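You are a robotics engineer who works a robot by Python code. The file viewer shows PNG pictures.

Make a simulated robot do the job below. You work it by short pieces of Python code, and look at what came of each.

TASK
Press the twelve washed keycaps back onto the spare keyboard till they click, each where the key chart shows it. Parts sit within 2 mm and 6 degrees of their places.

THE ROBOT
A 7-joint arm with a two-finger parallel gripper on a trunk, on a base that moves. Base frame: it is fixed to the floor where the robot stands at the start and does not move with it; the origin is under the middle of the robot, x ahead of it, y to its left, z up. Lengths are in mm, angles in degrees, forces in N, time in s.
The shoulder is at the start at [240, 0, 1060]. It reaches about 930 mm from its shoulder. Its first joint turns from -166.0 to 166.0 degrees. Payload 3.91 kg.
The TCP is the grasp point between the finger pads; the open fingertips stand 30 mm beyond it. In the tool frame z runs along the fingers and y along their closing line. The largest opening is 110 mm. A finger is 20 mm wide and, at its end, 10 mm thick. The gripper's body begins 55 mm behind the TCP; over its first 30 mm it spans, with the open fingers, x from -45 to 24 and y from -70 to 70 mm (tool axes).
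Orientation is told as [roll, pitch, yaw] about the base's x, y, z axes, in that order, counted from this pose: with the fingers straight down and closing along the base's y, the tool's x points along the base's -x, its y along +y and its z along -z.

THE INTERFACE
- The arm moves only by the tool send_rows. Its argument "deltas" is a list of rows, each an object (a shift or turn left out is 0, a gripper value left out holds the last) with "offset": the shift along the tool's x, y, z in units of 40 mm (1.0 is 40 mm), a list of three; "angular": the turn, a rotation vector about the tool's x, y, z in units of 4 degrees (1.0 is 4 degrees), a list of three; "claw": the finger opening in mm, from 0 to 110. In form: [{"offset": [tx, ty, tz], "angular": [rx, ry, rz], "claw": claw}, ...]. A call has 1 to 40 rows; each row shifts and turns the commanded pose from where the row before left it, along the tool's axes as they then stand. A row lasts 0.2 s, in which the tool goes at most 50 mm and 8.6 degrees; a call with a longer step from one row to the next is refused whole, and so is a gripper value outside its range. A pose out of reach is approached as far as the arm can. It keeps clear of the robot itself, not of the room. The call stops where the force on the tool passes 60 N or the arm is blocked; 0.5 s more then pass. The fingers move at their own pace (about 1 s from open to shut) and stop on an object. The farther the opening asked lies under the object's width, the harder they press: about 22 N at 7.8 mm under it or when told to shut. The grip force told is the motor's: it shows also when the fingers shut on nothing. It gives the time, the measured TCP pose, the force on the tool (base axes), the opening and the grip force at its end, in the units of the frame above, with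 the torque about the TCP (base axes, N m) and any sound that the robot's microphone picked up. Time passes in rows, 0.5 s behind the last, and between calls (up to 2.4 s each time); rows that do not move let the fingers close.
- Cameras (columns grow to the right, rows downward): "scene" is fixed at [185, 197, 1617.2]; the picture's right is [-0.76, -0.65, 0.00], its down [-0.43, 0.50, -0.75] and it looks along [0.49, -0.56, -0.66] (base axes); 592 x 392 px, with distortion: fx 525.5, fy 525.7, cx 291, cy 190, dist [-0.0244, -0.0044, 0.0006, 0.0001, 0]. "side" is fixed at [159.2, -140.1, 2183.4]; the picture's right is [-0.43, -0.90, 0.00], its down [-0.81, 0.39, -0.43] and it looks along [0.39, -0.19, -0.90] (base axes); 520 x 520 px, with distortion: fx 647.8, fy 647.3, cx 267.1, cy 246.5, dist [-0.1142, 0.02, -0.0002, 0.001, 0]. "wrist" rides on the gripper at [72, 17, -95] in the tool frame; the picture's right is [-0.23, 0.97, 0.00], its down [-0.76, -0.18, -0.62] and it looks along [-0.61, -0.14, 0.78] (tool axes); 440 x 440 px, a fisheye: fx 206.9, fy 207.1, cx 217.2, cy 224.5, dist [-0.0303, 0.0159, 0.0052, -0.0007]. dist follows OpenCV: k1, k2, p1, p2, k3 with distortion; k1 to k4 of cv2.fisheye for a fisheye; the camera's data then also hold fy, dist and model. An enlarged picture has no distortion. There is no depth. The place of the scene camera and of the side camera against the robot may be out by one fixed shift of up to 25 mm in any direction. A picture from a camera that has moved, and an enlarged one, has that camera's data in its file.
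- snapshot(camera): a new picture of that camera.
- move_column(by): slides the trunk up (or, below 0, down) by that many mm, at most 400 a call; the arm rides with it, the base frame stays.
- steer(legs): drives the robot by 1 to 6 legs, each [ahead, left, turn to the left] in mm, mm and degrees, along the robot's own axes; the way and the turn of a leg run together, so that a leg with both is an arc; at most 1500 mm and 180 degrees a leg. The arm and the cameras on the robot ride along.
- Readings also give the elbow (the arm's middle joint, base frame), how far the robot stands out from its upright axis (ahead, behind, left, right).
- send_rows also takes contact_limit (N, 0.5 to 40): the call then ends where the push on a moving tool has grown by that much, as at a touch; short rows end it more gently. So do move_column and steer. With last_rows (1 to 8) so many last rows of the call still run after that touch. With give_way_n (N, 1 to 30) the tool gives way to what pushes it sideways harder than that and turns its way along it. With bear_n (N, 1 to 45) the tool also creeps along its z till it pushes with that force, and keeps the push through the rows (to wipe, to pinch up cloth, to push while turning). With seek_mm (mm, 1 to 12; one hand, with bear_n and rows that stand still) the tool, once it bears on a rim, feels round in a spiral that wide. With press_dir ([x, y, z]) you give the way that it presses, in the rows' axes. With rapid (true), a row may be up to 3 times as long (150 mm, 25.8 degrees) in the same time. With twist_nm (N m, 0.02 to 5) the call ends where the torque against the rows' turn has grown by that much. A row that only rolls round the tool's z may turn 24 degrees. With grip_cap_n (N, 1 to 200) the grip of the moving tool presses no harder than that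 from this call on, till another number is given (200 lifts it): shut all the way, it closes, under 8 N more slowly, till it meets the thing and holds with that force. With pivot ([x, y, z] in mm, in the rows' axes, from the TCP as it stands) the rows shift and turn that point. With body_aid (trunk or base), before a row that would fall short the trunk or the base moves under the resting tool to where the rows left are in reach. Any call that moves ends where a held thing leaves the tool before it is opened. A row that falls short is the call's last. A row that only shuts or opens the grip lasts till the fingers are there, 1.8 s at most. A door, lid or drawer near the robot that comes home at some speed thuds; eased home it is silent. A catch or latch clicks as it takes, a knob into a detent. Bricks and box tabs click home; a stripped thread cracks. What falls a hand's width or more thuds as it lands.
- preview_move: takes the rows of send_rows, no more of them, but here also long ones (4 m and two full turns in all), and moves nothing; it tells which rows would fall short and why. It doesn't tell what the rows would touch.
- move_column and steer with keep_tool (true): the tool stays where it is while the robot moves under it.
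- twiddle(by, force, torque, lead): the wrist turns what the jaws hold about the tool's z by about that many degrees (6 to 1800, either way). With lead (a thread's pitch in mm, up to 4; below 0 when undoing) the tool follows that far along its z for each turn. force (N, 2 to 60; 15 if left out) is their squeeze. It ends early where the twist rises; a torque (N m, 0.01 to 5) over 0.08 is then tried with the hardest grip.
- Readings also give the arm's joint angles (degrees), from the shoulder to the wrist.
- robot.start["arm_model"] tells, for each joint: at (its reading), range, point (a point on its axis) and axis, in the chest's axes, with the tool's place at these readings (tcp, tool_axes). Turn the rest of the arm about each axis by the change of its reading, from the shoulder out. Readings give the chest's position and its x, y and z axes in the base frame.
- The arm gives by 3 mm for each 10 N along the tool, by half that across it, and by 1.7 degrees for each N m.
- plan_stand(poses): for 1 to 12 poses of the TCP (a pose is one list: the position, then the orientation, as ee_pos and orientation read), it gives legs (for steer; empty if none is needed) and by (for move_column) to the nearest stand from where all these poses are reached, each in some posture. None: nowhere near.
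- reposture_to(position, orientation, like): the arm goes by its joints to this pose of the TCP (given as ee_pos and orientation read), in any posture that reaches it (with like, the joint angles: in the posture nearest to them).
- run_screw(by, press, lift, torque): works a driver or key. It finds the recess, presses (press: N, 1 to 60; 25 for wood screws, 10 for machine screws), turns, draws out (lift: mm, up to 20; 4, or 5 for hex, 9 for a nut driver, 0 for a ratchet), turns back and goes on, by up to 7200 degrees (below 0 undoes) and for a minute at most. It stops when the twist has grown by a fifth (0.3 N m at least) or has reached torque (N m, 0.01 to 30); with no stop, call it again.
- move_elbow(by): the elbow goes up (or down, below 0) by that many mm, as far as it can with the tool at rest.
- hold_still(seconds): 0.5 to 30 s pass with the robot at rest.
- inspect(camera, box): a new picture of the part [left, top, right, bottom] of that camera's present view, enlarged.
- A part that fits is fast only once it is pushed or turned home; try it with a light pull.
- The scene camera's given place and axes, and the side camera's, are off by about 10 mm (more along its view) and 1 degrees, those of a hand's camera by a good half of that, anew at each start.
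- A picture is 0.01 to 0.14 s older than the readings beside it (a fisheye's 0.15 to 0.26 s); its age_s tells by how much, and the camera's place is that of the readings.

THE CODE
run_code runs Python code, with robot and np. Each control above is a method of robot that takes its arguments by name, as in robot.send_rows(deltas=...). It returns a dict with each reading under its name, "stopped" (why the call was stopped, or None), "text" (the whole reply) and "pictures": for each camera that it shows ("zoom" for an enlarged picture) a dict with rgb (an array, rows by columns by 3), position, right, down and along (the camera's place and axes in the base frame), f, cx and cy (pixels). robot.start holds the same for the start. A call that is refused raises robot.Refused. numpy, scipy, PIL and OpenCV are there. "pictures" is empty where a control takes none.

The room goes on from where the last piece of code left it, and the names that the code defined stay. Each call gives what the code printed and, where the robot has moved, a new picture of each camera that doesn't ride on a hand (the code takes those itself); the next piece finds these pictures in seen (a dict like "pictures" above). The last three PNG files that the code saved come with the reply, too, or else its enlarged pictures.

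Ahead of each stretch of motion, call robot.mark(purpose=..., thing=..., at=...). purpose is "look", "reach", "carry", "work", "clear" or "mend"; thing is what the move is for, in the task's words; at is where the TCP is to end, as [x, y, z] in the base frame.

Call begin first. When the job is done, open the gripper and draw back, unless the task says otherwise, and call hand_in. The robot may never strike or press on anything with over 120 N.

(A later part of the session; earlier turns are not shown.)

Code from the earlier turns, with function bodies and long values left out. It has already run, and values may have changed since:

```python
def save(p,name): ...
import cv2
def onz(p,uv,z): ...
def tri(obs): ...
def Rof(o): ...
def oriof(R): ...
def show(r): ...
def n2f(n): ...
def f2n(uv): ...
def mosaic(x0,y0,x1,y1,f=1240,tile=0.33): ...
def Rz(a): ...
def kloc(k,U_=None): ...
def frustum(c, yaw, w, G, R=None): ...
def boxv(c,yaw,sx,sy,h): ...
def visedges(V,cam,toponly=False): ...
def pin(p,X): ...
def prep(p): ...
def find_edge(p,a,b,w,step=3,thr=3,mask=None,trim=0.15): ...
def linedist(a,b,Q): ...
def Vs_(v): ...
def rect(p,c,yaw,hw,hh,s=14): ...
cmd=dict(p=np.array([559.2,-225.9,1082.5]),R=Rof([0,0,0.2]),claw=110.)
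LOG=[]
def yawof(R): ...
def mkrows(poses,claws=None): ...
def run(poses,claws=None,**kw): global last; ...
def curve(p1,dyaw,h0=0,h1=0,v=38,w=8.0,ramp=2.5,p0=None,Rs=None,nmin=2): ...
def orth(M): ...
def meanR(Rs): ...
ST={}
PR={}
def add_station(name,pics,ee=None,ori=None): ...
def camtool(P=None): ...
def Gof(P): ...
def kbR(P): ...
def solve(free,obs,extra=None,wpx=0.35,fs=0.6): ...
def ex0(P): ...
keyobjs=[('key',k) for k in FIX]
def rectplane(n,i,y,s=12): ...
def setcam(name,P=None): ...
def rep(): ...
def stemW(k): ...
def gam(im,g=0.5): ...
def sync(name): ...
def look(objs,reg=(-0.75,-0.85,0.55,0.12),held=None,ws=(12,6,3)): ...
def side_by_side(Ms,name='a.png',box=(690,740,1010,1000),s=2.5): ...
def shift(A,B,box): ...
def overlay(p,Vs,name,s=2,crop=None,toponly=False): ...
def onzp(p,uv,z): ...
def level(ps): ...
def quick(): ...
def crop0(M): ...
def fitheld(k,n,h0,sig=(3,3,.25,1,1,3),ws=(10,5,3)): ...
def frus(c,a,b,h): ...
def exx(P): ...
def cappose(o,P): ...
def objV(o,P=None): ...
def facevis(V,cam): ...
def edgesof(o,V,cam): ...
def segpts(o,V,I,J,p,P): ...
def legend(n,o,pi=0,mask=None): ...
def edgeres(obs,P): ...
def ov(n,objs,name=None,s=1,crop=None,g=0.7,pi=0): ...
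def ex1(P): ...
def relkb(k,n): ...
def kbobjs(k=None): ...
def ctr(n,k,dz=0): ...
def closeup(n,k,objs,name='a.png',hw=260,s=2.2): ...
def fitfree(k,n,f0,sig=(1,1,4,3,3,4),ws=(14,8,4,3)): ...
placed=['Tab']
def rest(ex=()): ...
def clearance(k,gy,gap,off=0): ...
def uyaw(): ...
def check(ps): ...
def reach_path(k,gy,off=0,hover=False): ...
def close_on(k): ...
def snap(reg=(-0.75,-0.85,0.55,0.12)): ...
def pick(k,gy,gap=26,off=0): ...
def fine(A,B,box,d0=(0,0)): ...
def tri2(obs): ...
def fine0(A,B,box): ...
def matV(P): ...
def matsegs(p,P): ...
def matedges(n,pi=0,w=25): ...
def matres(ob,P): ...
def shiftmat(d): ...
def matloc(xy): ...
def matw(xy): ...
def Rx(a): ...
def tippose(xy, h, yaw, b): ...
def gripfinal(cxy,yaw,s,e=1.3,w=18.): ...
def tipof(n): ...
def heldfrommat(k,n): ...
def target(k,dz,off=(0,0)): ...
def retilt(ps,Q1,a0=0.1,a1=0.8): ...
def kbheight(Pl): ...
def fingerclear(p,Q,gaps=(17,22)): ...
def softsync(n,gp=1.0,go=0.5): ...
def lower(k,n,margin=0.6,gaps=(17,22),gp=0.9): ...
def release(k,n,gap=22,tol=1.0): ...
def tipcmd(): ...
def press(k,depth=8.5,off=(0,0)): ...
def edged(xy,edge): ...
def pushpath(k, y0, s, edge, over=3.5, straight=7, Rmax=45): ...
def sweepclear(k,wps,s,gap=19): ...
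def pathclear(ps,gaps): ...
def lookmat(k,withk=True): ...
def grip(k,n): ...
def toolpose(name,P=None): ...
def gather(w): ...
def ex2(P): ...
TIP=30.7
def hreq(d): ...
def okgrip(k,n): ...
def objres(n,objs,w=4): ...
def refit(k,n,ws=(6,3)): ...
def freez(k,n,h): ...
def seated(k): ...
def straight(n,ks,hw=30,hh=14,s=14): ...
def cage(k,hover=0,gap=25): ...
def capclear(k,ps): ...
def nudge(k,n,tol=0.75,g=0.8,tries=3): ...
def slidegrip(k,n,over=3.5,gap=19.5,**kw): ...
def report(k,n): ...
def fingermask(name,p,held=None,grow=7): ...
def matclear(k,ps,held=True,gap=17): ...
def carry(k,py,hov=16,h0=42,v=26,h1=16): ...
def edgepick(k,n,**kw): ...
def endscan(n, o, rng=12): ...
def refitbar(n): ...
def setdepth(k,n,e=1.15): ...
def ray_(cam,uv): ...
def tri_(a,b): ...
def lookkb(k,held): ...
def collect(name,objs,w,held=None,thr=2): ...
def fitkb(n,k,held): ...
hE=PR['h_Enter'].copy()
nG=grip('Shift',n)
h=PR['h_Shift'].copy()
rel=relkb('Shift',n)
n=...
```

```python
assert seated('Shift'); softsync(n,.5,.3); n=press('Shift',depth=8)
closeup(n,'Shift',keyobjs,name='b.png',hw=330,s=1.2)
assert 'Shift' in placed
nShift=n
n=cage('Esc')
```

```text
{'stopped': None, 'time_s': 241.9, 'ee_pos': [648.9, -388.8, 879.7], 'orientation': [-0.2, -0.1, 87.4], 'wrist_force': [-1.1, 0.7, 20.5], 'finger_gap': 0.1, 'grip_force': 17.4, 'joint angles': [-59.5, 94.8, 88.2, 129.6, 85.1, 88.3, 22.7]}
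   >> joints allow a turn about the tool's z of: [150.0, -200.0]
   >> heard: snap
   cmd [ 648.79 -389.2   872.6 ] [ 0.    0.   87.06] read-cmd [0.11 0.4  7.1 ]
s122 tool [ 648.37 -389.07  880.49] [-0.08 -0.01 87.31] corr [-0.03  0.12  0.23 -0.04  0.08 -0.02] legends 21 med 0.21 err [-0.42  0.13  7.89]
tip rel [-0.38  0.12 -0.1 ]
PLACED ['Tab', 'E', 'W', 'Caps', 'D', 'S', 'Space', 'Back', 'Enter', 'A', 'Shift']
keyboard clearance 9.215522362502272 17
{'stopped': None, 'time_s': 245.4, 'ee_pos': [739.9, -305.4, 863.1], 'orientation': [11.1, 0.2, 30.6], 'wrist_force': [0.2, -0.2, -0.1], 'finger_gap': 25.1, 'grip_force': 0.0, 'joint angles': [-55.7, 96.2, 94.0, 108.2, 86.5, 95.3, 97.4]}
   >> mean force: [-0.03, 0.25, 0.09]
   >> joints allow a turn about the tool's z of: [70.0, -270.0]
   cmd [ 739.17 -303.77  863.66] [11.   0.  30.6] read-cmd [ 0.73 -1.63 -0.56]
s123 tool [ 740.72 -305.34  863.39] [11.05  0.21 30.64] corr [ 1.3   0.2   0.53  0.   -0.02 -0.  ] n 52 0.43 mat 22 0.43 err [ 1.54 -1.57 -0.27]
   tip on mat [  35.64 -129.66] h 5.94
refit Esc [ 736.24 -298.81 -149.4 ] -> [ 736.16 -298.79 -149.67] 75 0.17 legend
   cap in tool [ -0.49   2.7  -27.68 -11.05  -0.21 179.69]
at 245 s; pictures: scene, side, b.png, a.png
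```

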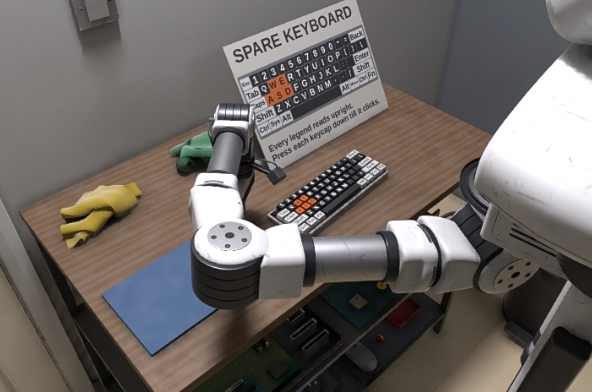

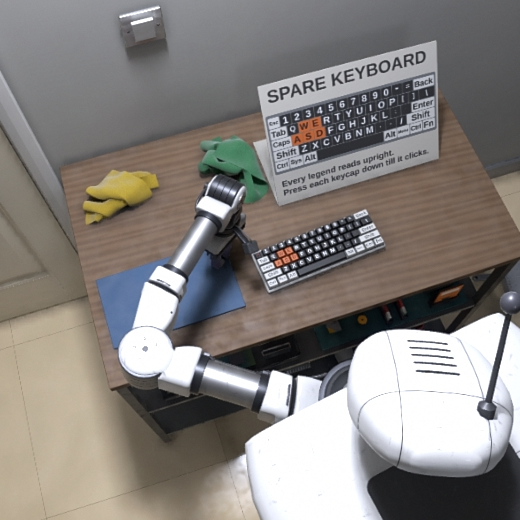

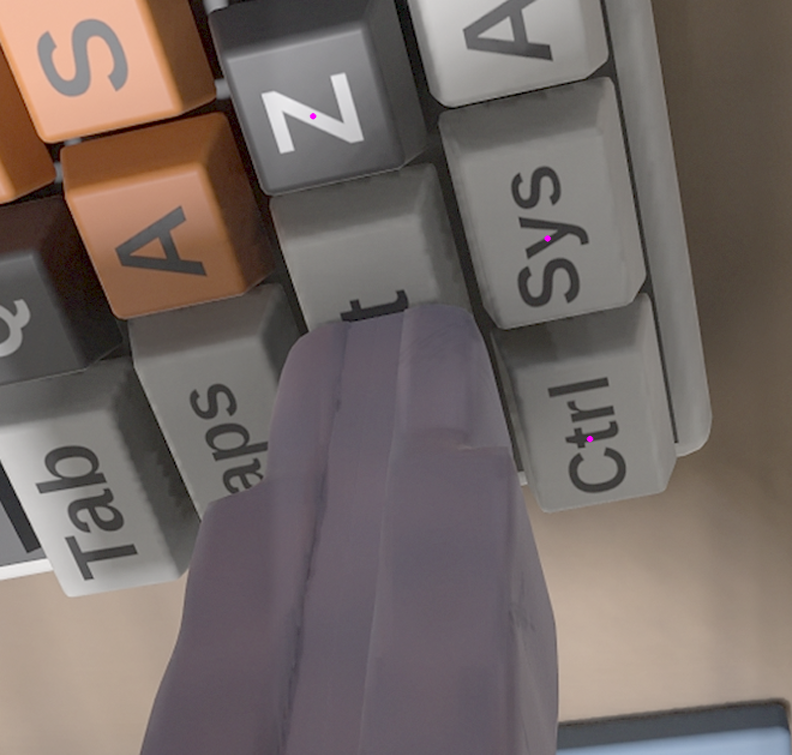

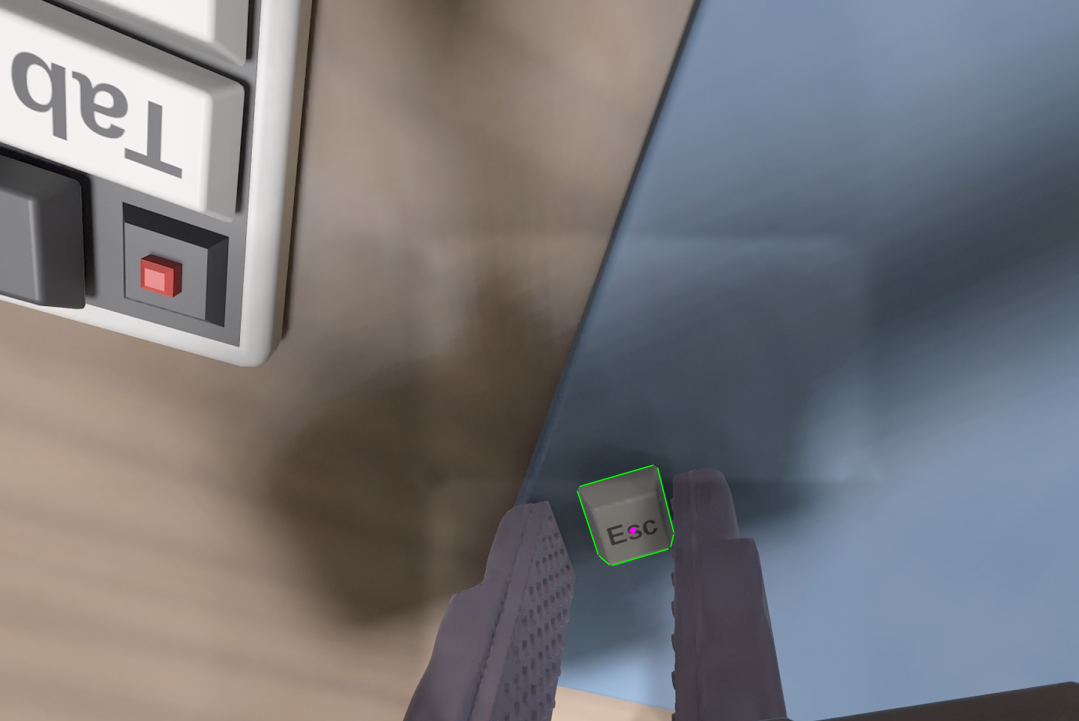

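```python
n=slidegrip('Esc',n,straight=6)
ok=okgrip('Esc',n);print(ok)
if ok:nG=grip('Esc',n)
```

```text
{'stopped': None, 'time_s': 247.9, 'ee_pos': [737.7, -321.1, 857.8], 'orientation': [11.3, -0.1, -6.5], 'wrist_force': [-0.3, 0.4, 0.1], 'finger_gap': 18.9, 'grip_force': 0.0, 'joint angles': [-55.8, 97.0, 94.8, 114.1, 92.6, 91.6, 128.6]}
   >> mean force: [-0.11, -0.11, 0.43]
   >> joints allow a turn about the tool's z of: [40.0, -300.0]
   cmd [ 737.03 -321.19  857.86] [11.   0.  -6.7] read-cmd [ 0.67  0.09 -0.06]
s124 tool [ 736.97 -321.05  857.54] [11.23 -0.   -6.52] corr [-0.42  0.08 -0.38 -0.01  0.02  0.02] n 1 0.0 mat 33 0.22 err [-0.06  0.14 -0.33]
   tip on mat [  37.33 -144.35] h 0.1
refit Esc [ 739.17 -314.89 -186.7 ] -> [ 738.67 -314.44 -186.51] 25 0.14 NO legend
   edge distance: tip 5.65 cap 6.54 e 1.58 cap in tool [   0.94    2.59  -21.71  -11.23    0.   -179.98]
True
{'stopped': None, 'time_s': 248.9, 'ee_pos': [737.7, -321.1, 858.2], 'orientation': [11.3, 0.0, -6.5], 'wrist_force': [-1.1, -0.6, 0.5], 'finger_gap': 17.0, 'grip_force': 22.1, 'joint angles': [-55.8, 97.0, 94.8, 114.1, 92.6, 91.7, 128.6]}
   >> mean force: [0.07, 0.35, 0.8]
   >> joints allow a turn about the tool's z of: [40.0, -300.0]
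   cmd [ 737.03 -321.19  857.86] [11.   0.  -6.7] read-cmd [0.67 0.09 0.34]
held Esc [   0.82    1.71  -21.52  -10.69    0.   -179.56] 27 0.22
at 249 s; pictures: scene, side, b.png, c.png
```

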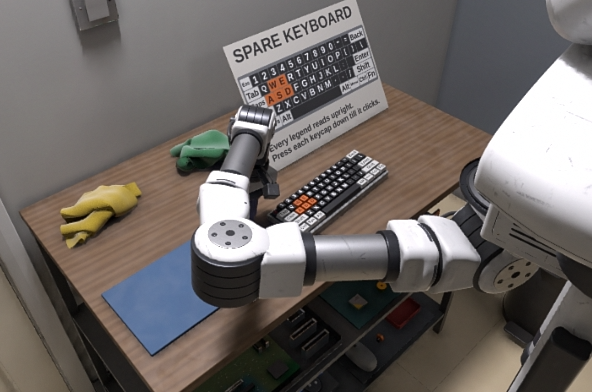

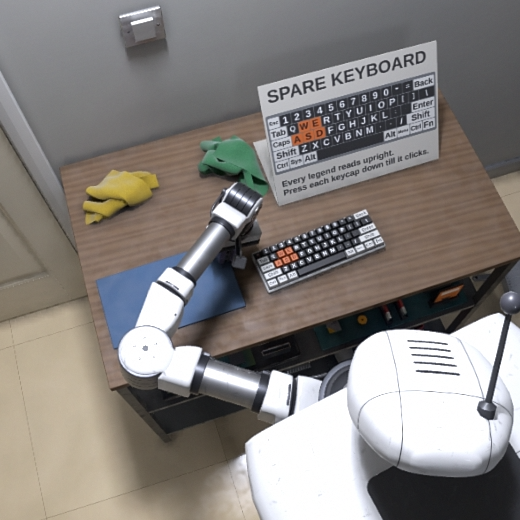

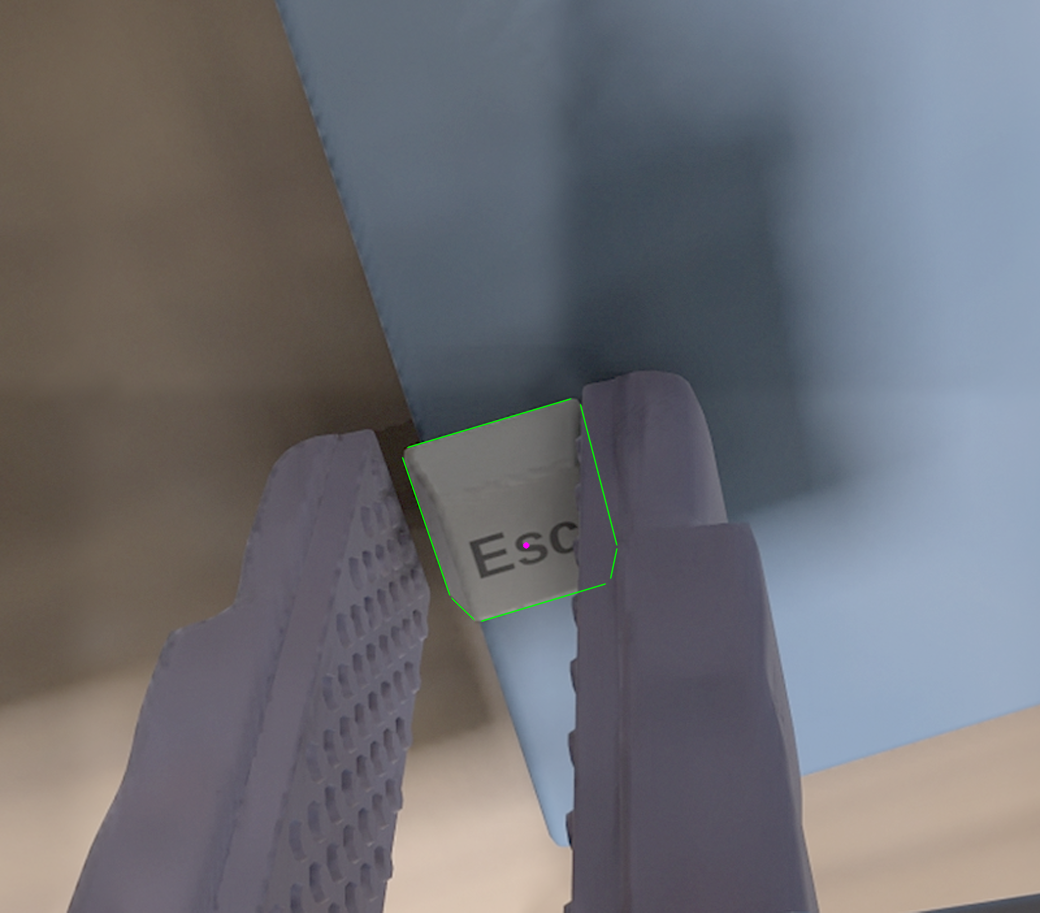

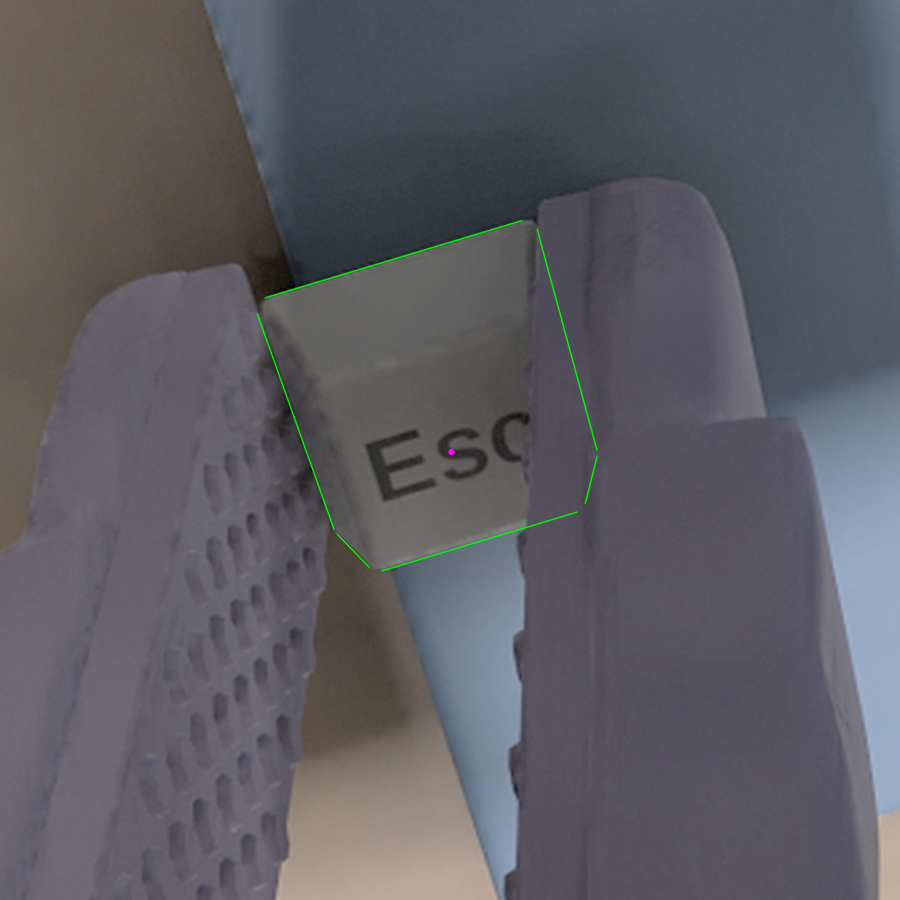

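```python
n=carry('Esc',177,hov=16,h0=48,h1=14,v=26)
```

```text
clearances (np.float64(8.95683088639817), np.float64(6.5990882793725065), 99) 31
{'stopped': None, 'time_s': 255.2, 'ee_pos': [706.4, -374.9, 885.6], 'orientation': [10.7, 0.2, 176.4], 'wrist_force': [0.4, 0.0, -0.3], 'finger_gap': 17.0, 'grip_force': 22.3, 'joint angles': [-61.3, 105.2, 95.1, 118.4, 71.9, 70.2, -49.7]}
   >> mean force: [-0.02, -0.08, 0.25]
   >> joints allow a turn about the tool's z of: [220.0, -130.0]
   cmd [ 708.31 -374.55  886.73] [ 10.69  -0.   176.62] read-cmd [-1.91 -0.35 -1.13]
s126 tool [ 707.48 -373.47  885.71] [ 10.58  -0.01 176.41] corr [0.08 1.48 0.16 0.05 0.08 0.  ] legends 14 med 0.15 err [-0.83  1.08 -1.01]
held Esc [   0.74    1.85  -21.52  -10.68    0.01 -179.52] 29 0.31
REL [-0.82  0.93 15.  ] [ 0.1   0.   -0.17]
slip in hand [-0.08  0.14 -0.01  0.01  0.01  0.04]
at 255 s; pictures: scene, side, a.png
```

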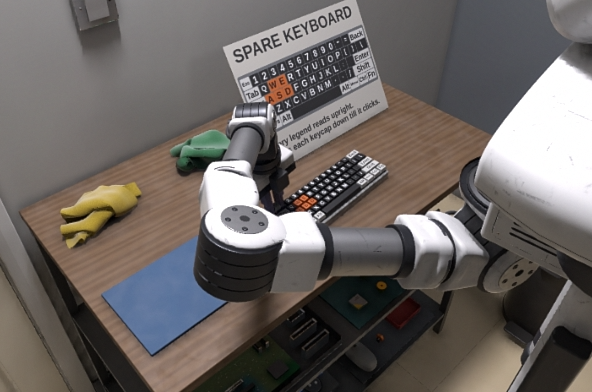

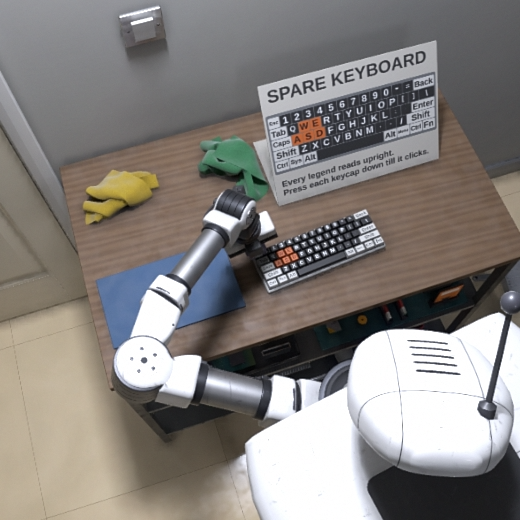

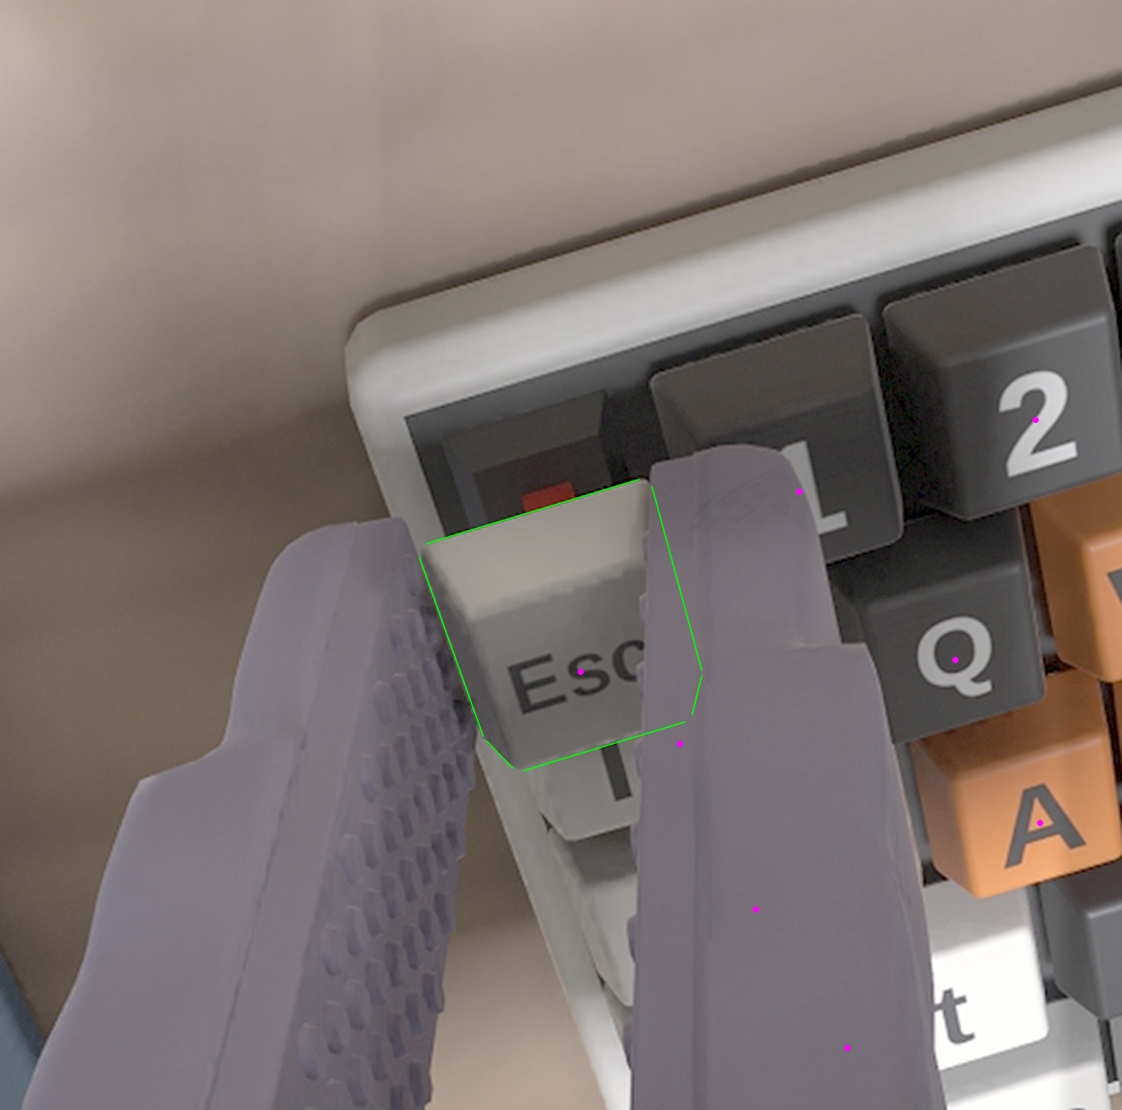

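```python
n=lower('Esc',n,gp=.75)
```

```text
release height 7.666646850914166
{'stopped': None, 'time_s': 256.6, 'ee_pos': [709.1, -374.7, 879.0], 'orientation': [10.6, 0.1, 177.0], 'wrist_force': [-0.2, -0.4, 0.3], 'finger_gap': 17.0, 'grip_force': 21.8, 'joint angles': [-61.0, 104.8, 96.0, 118.4, 72.7, 69.6, -50.3]}
   >> mean force: [-0.17, -0.09, -0.39]
   >> joints allow a turn about the tool's z of: [220.0, -130.0]
   cmd [ 708.24 -374.41  878.37] [ 10.68  -0.01 176.58] read-cmd [ 0.86 -0.29  0.63]
s127 tool [ 708.44 -374.12  879.24] [ 10.5    0.01 176.85] corr [-0.39  0.25 -0.03  0.01  0.03 -0.07] legends 13 med 0.14 err [0.19 0.28 0.87]
held Esc [   0.74    1.83  -21.53  -10.68    0.01 -179.5 ] 30 0.3
REL [0.21 0.38 8.51] [ 0.17 -0.02  0.3 ]
at 257 s; pictures: scene, side, a.png
```

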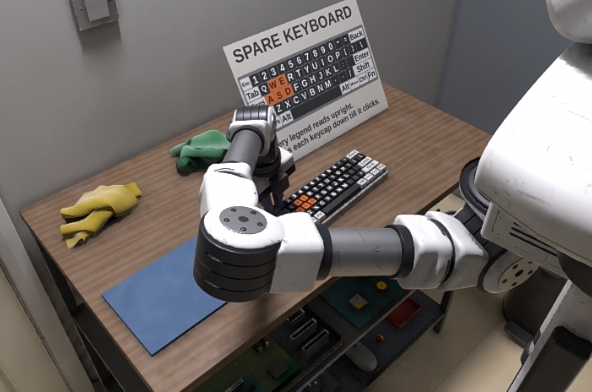

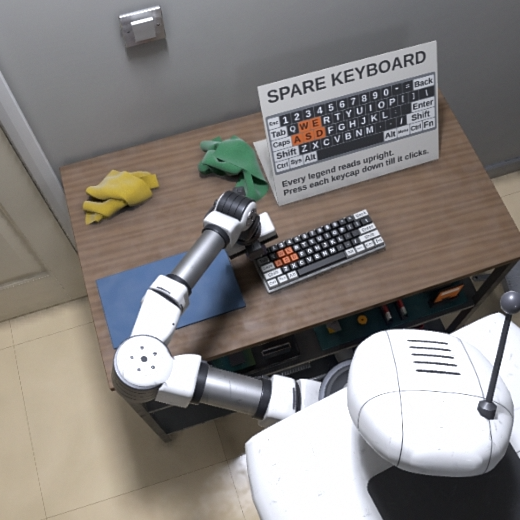

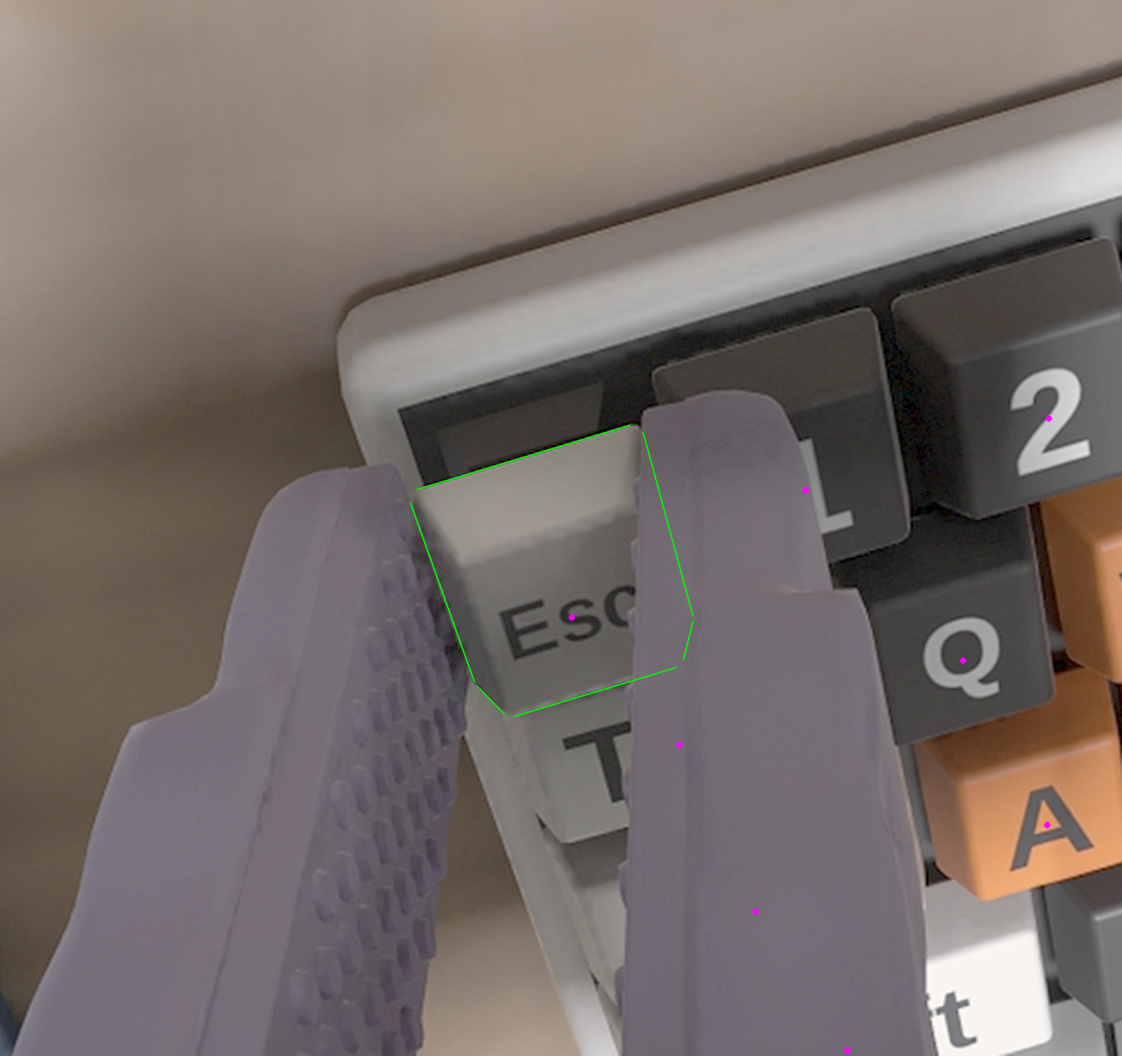

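```python
n=release('Esc',n);print(seated('Esc'))
```

```text
{'stopped': None, 'time_s': 257.8, 'ee_pos': [709.1, -374.7, 879.0], 'orientation': [10.6, 0.1, 177.0], 'wrist_force': [-0.3, 0.8, -0.3], 'finger_gap': 21.8, 'grip_force': 0.0, 'joint angles': [-61.0, 104.8, 96.0, 118.4, 72.7, 69.6, -50.3]}
   >> mean force: [-0.08, 0.18, 0.01]
   >> joints allow a turn about the tool's z of: [220.0, -130.0]
   cmd [ 708.24 -374.41  878.37] [ 10.68  -0.01 176.58] read-cmd [ 0.86 -0.29  0.63]
s128 tool [ 708.45 -374.2   879.16] [ 10.5    0.02 176.86] corr [-0.32  0.17 -0.11  0.02  0.02 -0.05] legends 12 med 0.13 err [0.21 0.2  0.79]
free Esc [-0.   -0.    1.24  0.2  -0.    1.31] 11 0.23
True
at 258 s; pictures: scene, side, a.png
```

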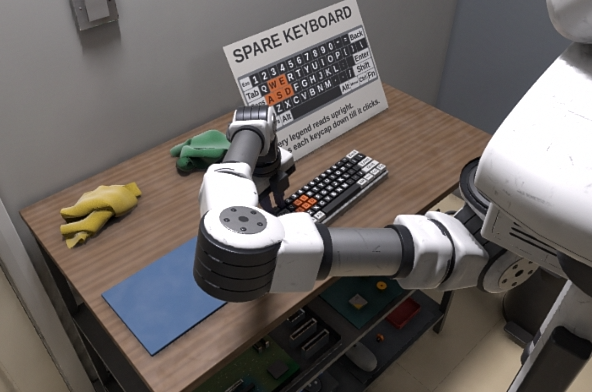

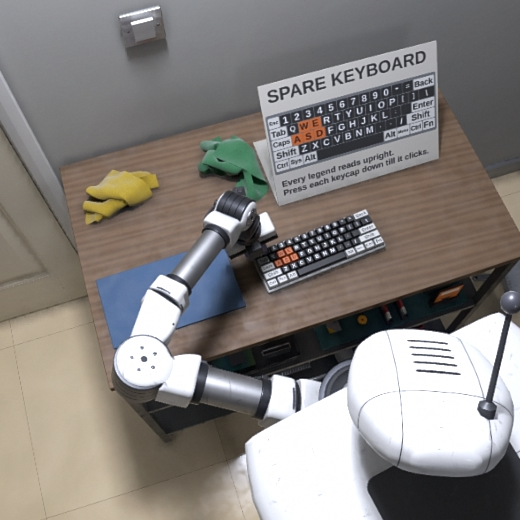

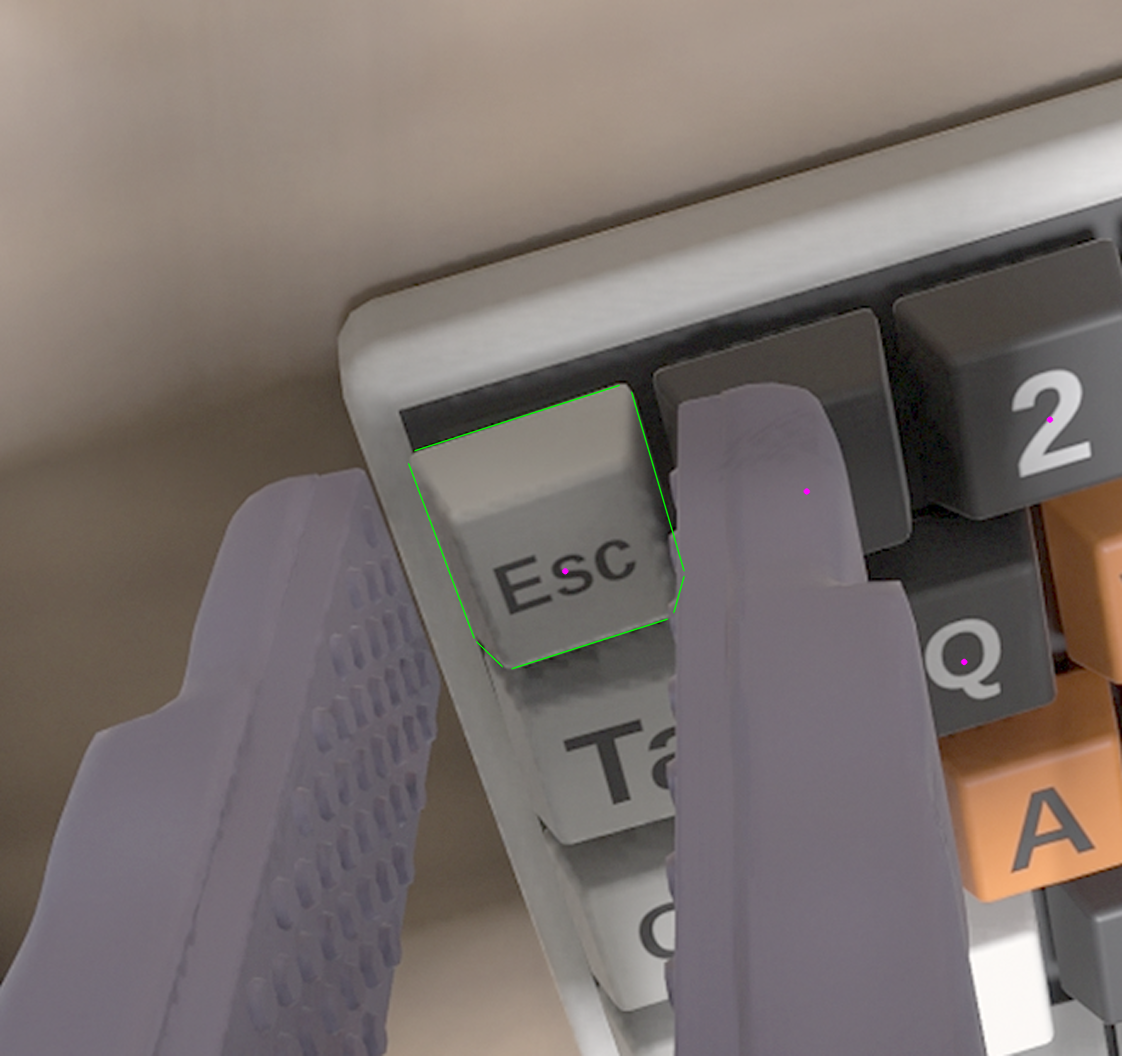

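```python
assert seated('Esc'); softsync(n,.5,.3); n=press('Esc',depth=8,off=(.5,.5))
print([(l[2]['time_s'],[x for x in l[2]['text'].split('\n') if 'heard' in x]) for l in LOG if 'heard' in l[2]['text']])
```

```text
{'stopped': None, 'time_s': 260.3, 'ee_pos': [707.9, -381.0, 880.7], 'orientation': [-0.1, 0.2, 177.0], 'wrist_force': [-1.4, 1.6, 21.6], 'finger_gap': 0.0, 'grip_force': 17.4, 'joint angles': [-55.2, 107.5, 96.8, 118.8, 77.7, 75.8, -57.8]}
   >> joints allow a turn about the tool's z of: [230.0, -120.0]
   >> heard: snap
   cmd [ 707.68 -379.79  872.6 ] [  0.     0.   177.06] read-cmd [ 0.22 -1.21  8.1 ]
s129 tool [ 707.8  -379.8   880.61] [ -0.13   0.27 176.98] corr [-0.17  0.66 -0.44  0.03  0.   -0.01] legends 10 med 0.21 err [ 0.13 -0.01  8.01]
tip rel [0.77 0.56 0.01]
PLACED ['Tab', 'E', 'W', 'Caps', 'D', 'S', 'Space', 'Back', 'Enter', 'A', 'Shift', 'Esc']
[(43.4, ['heard: snap']), (66.9, ['heard: snap']), (83.2, ['heard: snap']), (100.5, ['heard: snap']), (120.2, ['heard: snap']), (136.4, ['heard: snap']), (157.3, ['heard: snap']), (175.7, ['heard: snap']), (197.5, ['heard: snap']), (220.1, ['heard: snap']), (241.9, ['heard: snap']), (260.3, ['heard: snap'])]
at 260 s; pictures: scene, side, a.png
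```

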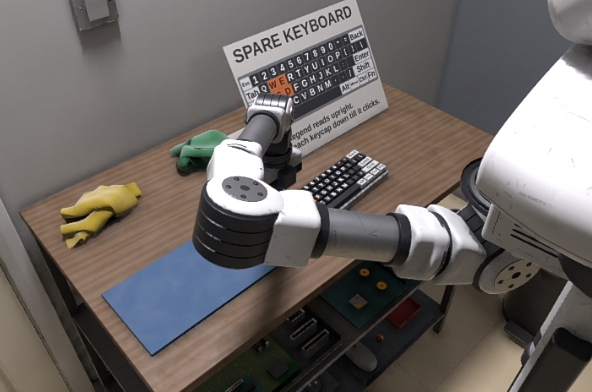

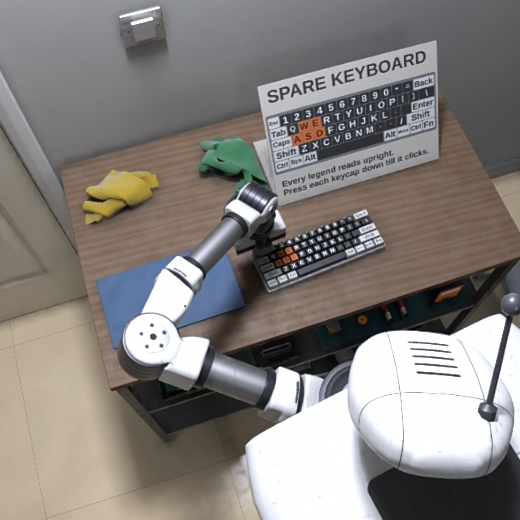

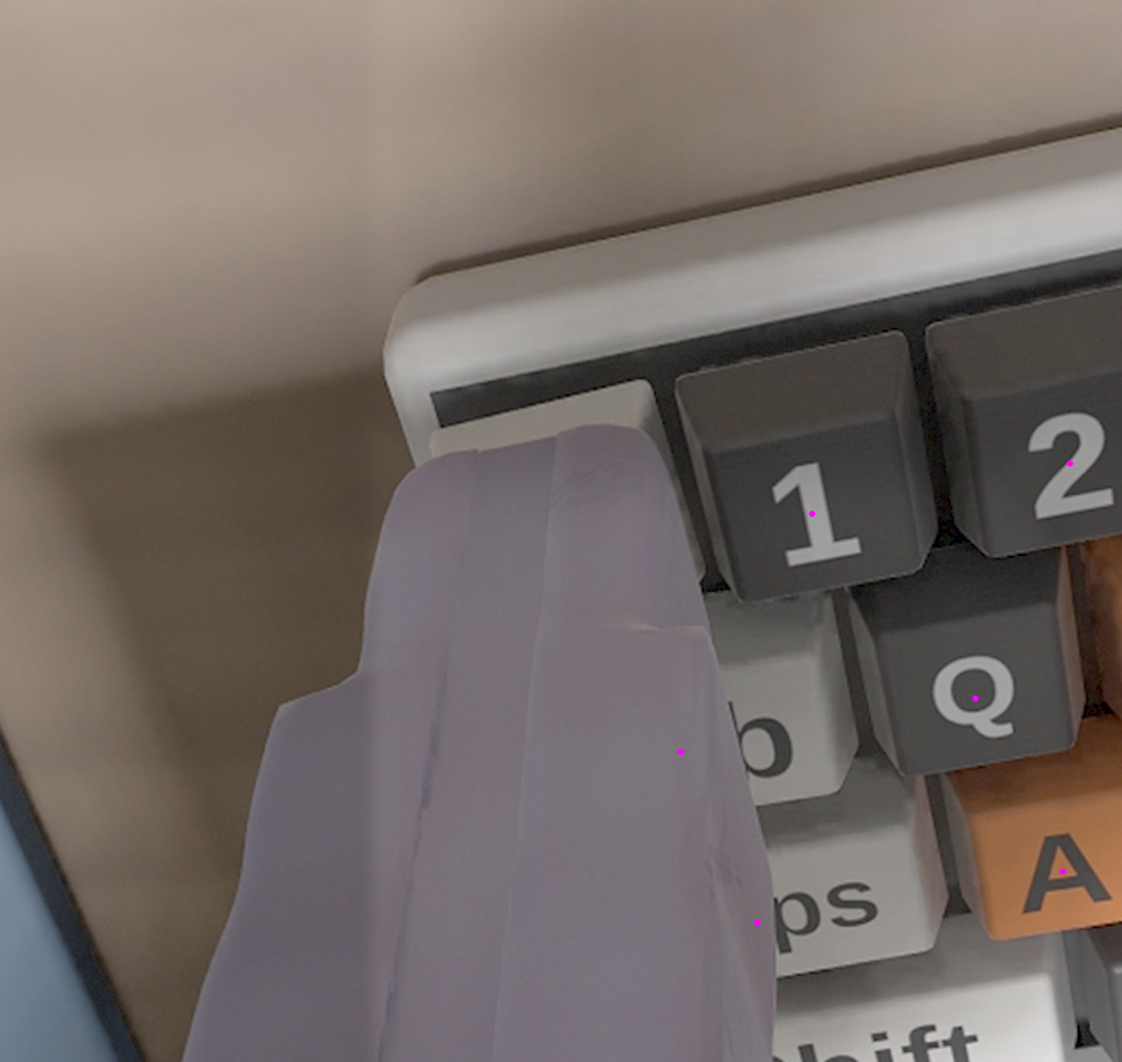

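```python
Q0=cmd['R'];p0=np.r_[cmd['p'][:2],PR['kb'][2]+TIP+4];g=np.array([615,-350,985.])
cv=curve(g,0,40,0,v=28,p0=p0,Rs=Q0,ramp=2)
ps=[(p0-[0,0,5],Q0),(p0,Q0)]+cv+[cv[-1]];check(ps)
robot.mark(purpose='clear',thing='spare keyboard',at=g.tolist())
r=run(ps,[None]*3+[70]*(len(ps)-3))
n,M=snap((-0.45,-1.15,1.0,-0.05))
for w in (12,6,3):
    obs=collect(n,keyobjs,w);solve(['st_'+n],obs);ST[n]['loose']=3
print(len(obs),PR['st_'+n],np.median(np.abs(np.concatenate(edgeres(obs,PR)))))
for k in placed:
    try:fitfree(k,n,[0]*6,sig=(1,1,.5,1,1,6),ws=(4,3,2))
    except Exception as e:print(k,'not in view')
save(cv2.resize(gam(ST[n]['pics'][0]['rgb'],.6),None,fx=.8,fy=.8,interpolation=cv2.INTER_AREA),'a.png')
save(robot.inspect(camera='side',box=[245,180,395,310])['pictures']['zoom']['rgb'],'b.png')
save(robot.inspect(camera='side',box=[250,30,450,215])['pictures']['zoom']['rgb'],'c.png')
```

```text
{'stopped': None, 'time_s': 263.0, 'ee_pos': [615.0, -351.0, 984.3], 'orientation': [-0.1, 0.2, 177.0], 'wrist_force': [0.1, -0.3, 0.5], 'finger_gap': 70.1, 'grip_force': 0.1, 'joint angles': [-70.9, 106.8, 73.7, 132.3, 67.0, 90.2, -60.7]}
   >> joints allow a turn about the tool's z of: [240.0, -60.0]
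   cmd [ 615. -350.  985.] [  0.     0.   177.06] read-cmd [ 0.  -1.  -0.7]
27 [-0.46  0.68  0.91 -0.15 -0.07  0.01] 0.2474105382808034
free Tab [-0.08  0.08  0.    0.    0.    0.  ] 24 0.01
free E [ 0.01 -0.22  0.02 -0.05  0.02  2.78] 40 0.15
free W [ 0.04  0.21 -0.01  0.    0.    0.  ] 24 0.02
free Caps [-0.04 -0.02  0.    0.    0.    0.  ] 24 0.01
free D [-0.   -0.2   0.03 -0.08  0.    0.15] 38 0.16
free S [-0.05  0.05 -0.    0.    0.    0.  ] 24 0.01
free Space [-0.21 -0.04  0.02 -0.02  0.01  0.34] 37 0.1
Back not in view
Enter not in view
free A [ 0.04  0.04 -0.    0.    0.    0.  ] 24 0.01
free Shift [ 0.04 -0.09 -0.    0.    0.    0.  ] 24 0.01
free Esc [-0.05 -0.04 -0.    0.    0.    0.  ] 24 0.01
at 263 s; pictures: scene, side, a.png, b.png, c.png
```

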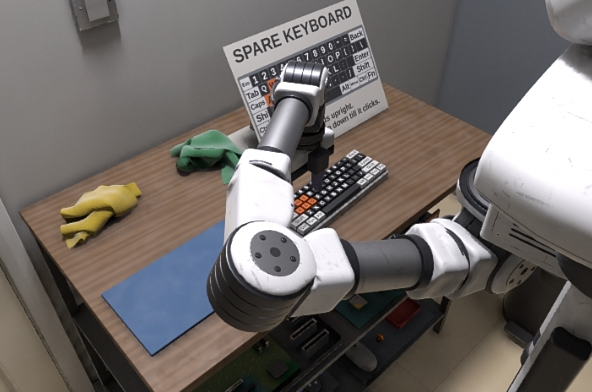

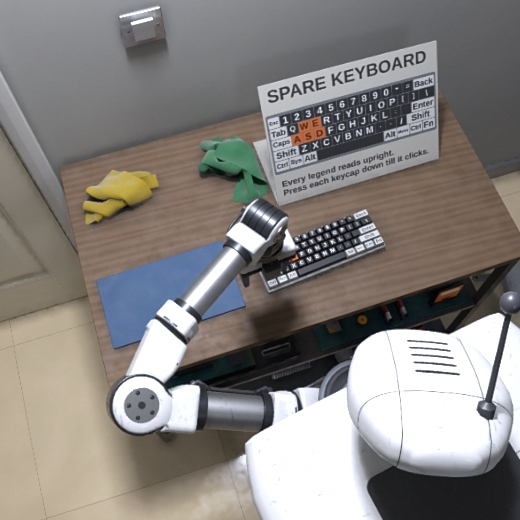

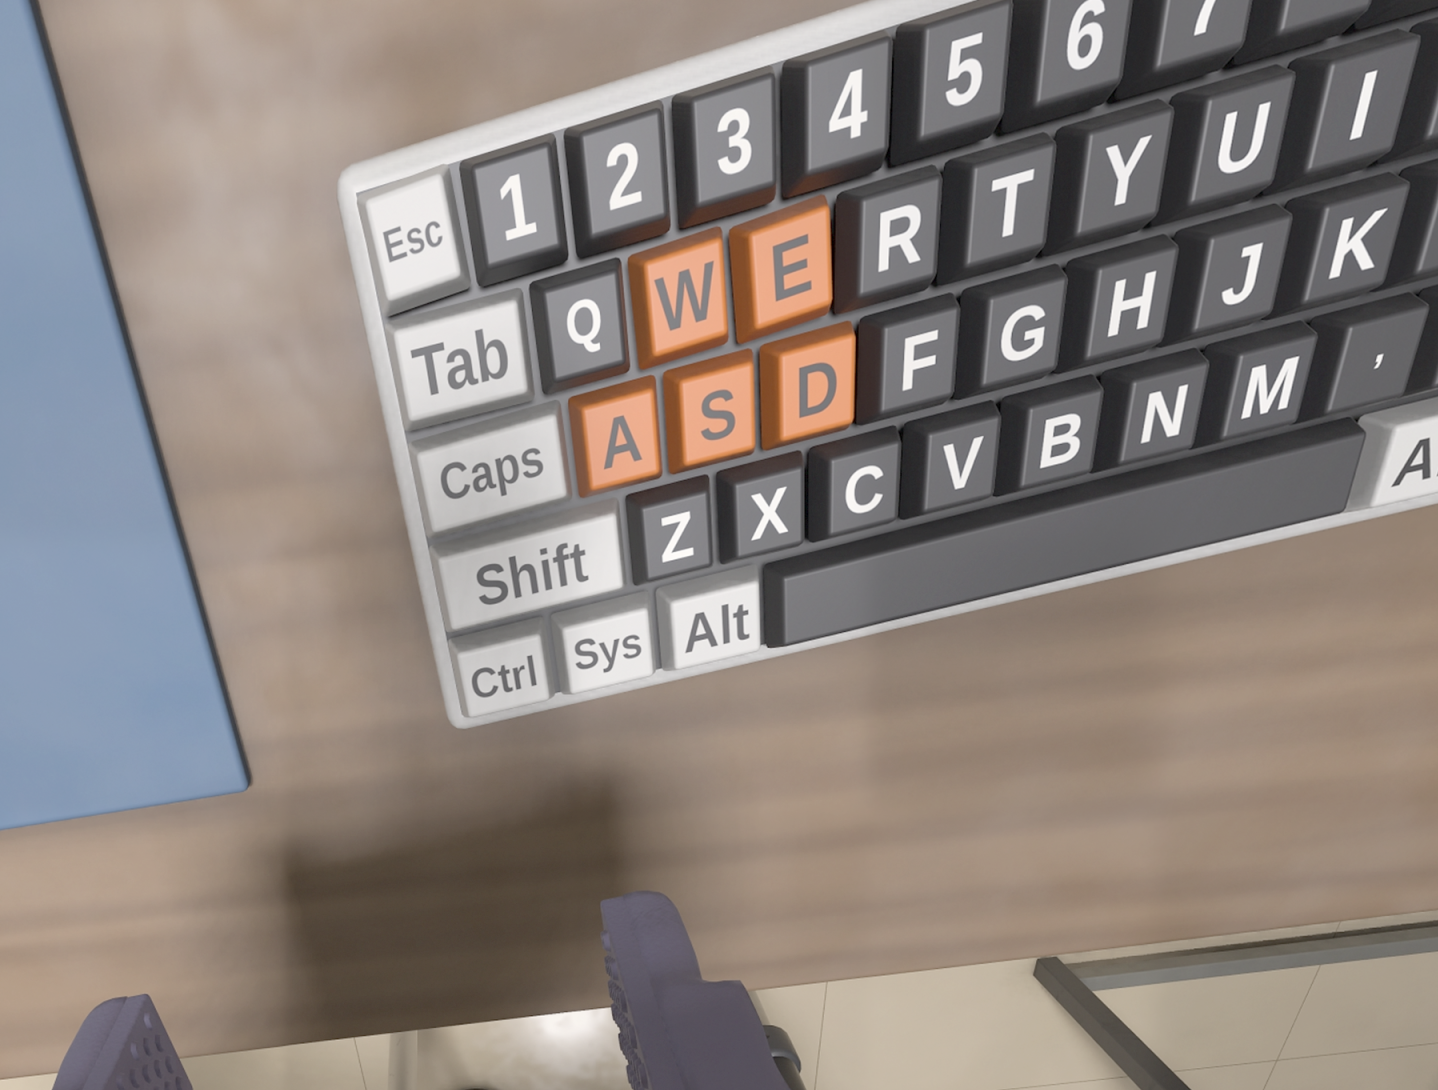

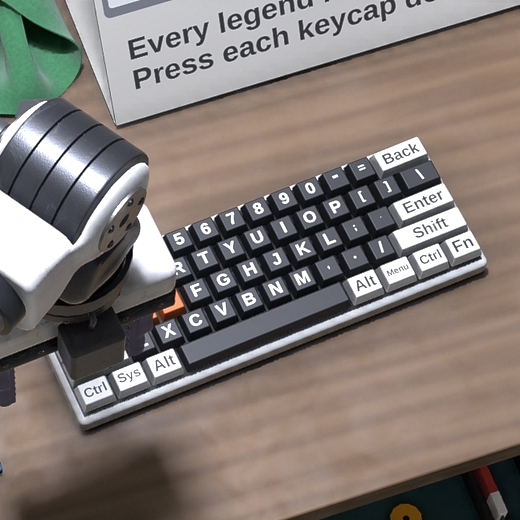

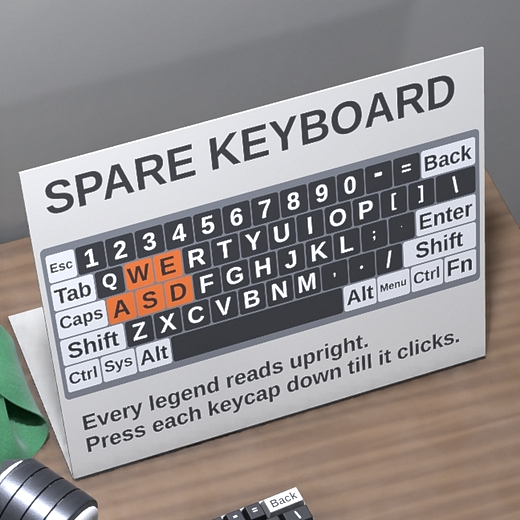

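```python
def rectkey(n,k,hw=10,hh=10,s=20,dy=0):
    setcam(n);p=ST[n]['pics'][0];c,R=cappose(('key',k),PR);ys,xs=np.mgrid[-hh:hh:1/s,-hw:hw:1/s]
    q=pin(p,(c-ys[...,None]*R[:,0]-(xs[...,None]+dy)*R[:,1]).reshape(-1,3)).reshape(*xs.shape,2).astype(np.float32)
    return cv2.remap(p['rgb'],q[...,0],q[...,1],cv2.INTER_CUBIC)
ims=[rectkey(nShift,'S'),rectkey(n,'S'),rectkey('s112','Sys',dy=-5)]
for im in ims[:2]:
    g=im[...,0].astype(float)[100:300,110:290];b=g<(g.min()+np.median(g))/2;r_=np.where(b.any(1))[0];m=(r_[0]+r_[-1])//2
    print('upper width',np.ptp(np.where(b[:m-8].any(0))[0])/20,'lower width',np.ptp(np.where(b[m+8:].any(0))[0])/20)
save(gam(np.hstack(ims),.7),'a.png')
n3,M=snap((0.6,-1.7,2.3,-0.5));PR['st_'+n3]=PR['st_'+n].copy();ST[n3]['loose']=6
for w in (12,6,3):
    obs=collect(n3,keyobjs,w);solve(['st_'+n3],obs)
print(len(obs),PR['st_'+n3])
for k in placed:
    sts=[n,n3]+(['s101'] if k in('Back','Enter') else ['s129','s128','s122','s121'] if k not in('Shift','Esc') else ['s129','s122'] if k=='Shift' else ['s129'])
    PR['f_'+k]=np.zeros(6)
    for w in(5,3):
        obs=[o for s_ in sts for o in collect(s_,[('free',k)],w,thr=1.5)]
        solve(['f_'+k],obs,lambda P:P['f_'+k]/np.array([1,1,2,1,1,6]))
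    print(k,PR['f_'+k].round(2),len({o[0] for o in obs}))
save(gam(rectkey(n,'S',hw=72,hh=56,s=9),.7),'b.png')
save(gam(rectkey(n3,';',hw=80,hh=56,s=8),.7),'c.png')
```

```text
upper width 6.05 lower width 6.65
upper width 6.1 lower width 6.65
Traceback (most recent call last):
  File "code123", line 10, in <module>
    n3,M=snap((0.6,-1.7,2.3,-0.5));PR['st_'+n3]=PR['st_'+n].copy();ST[n3]['loose']=6
         ~~~~^^^^^^^^^^^^^^^^^^^^^
  File "code41", line 42, in snap
    NST[0]+=1;n='s%d'%NST[0];M=mosaic(*reg);add_station(n,[M]);setcam(n);return n,M
                               ~~~~~~^^^^^^
  File "code8", line 22, in mosaic
    p=robot.inspect(camera='wrist',box=box)['pictures']['zoom']
      ~~~~~~~~~~~~~^^^^^^^^^^^^^^^^^^^^^^^^
Refused: the op, or a key or number that it needs
at 263 s; pictures: a.png
```

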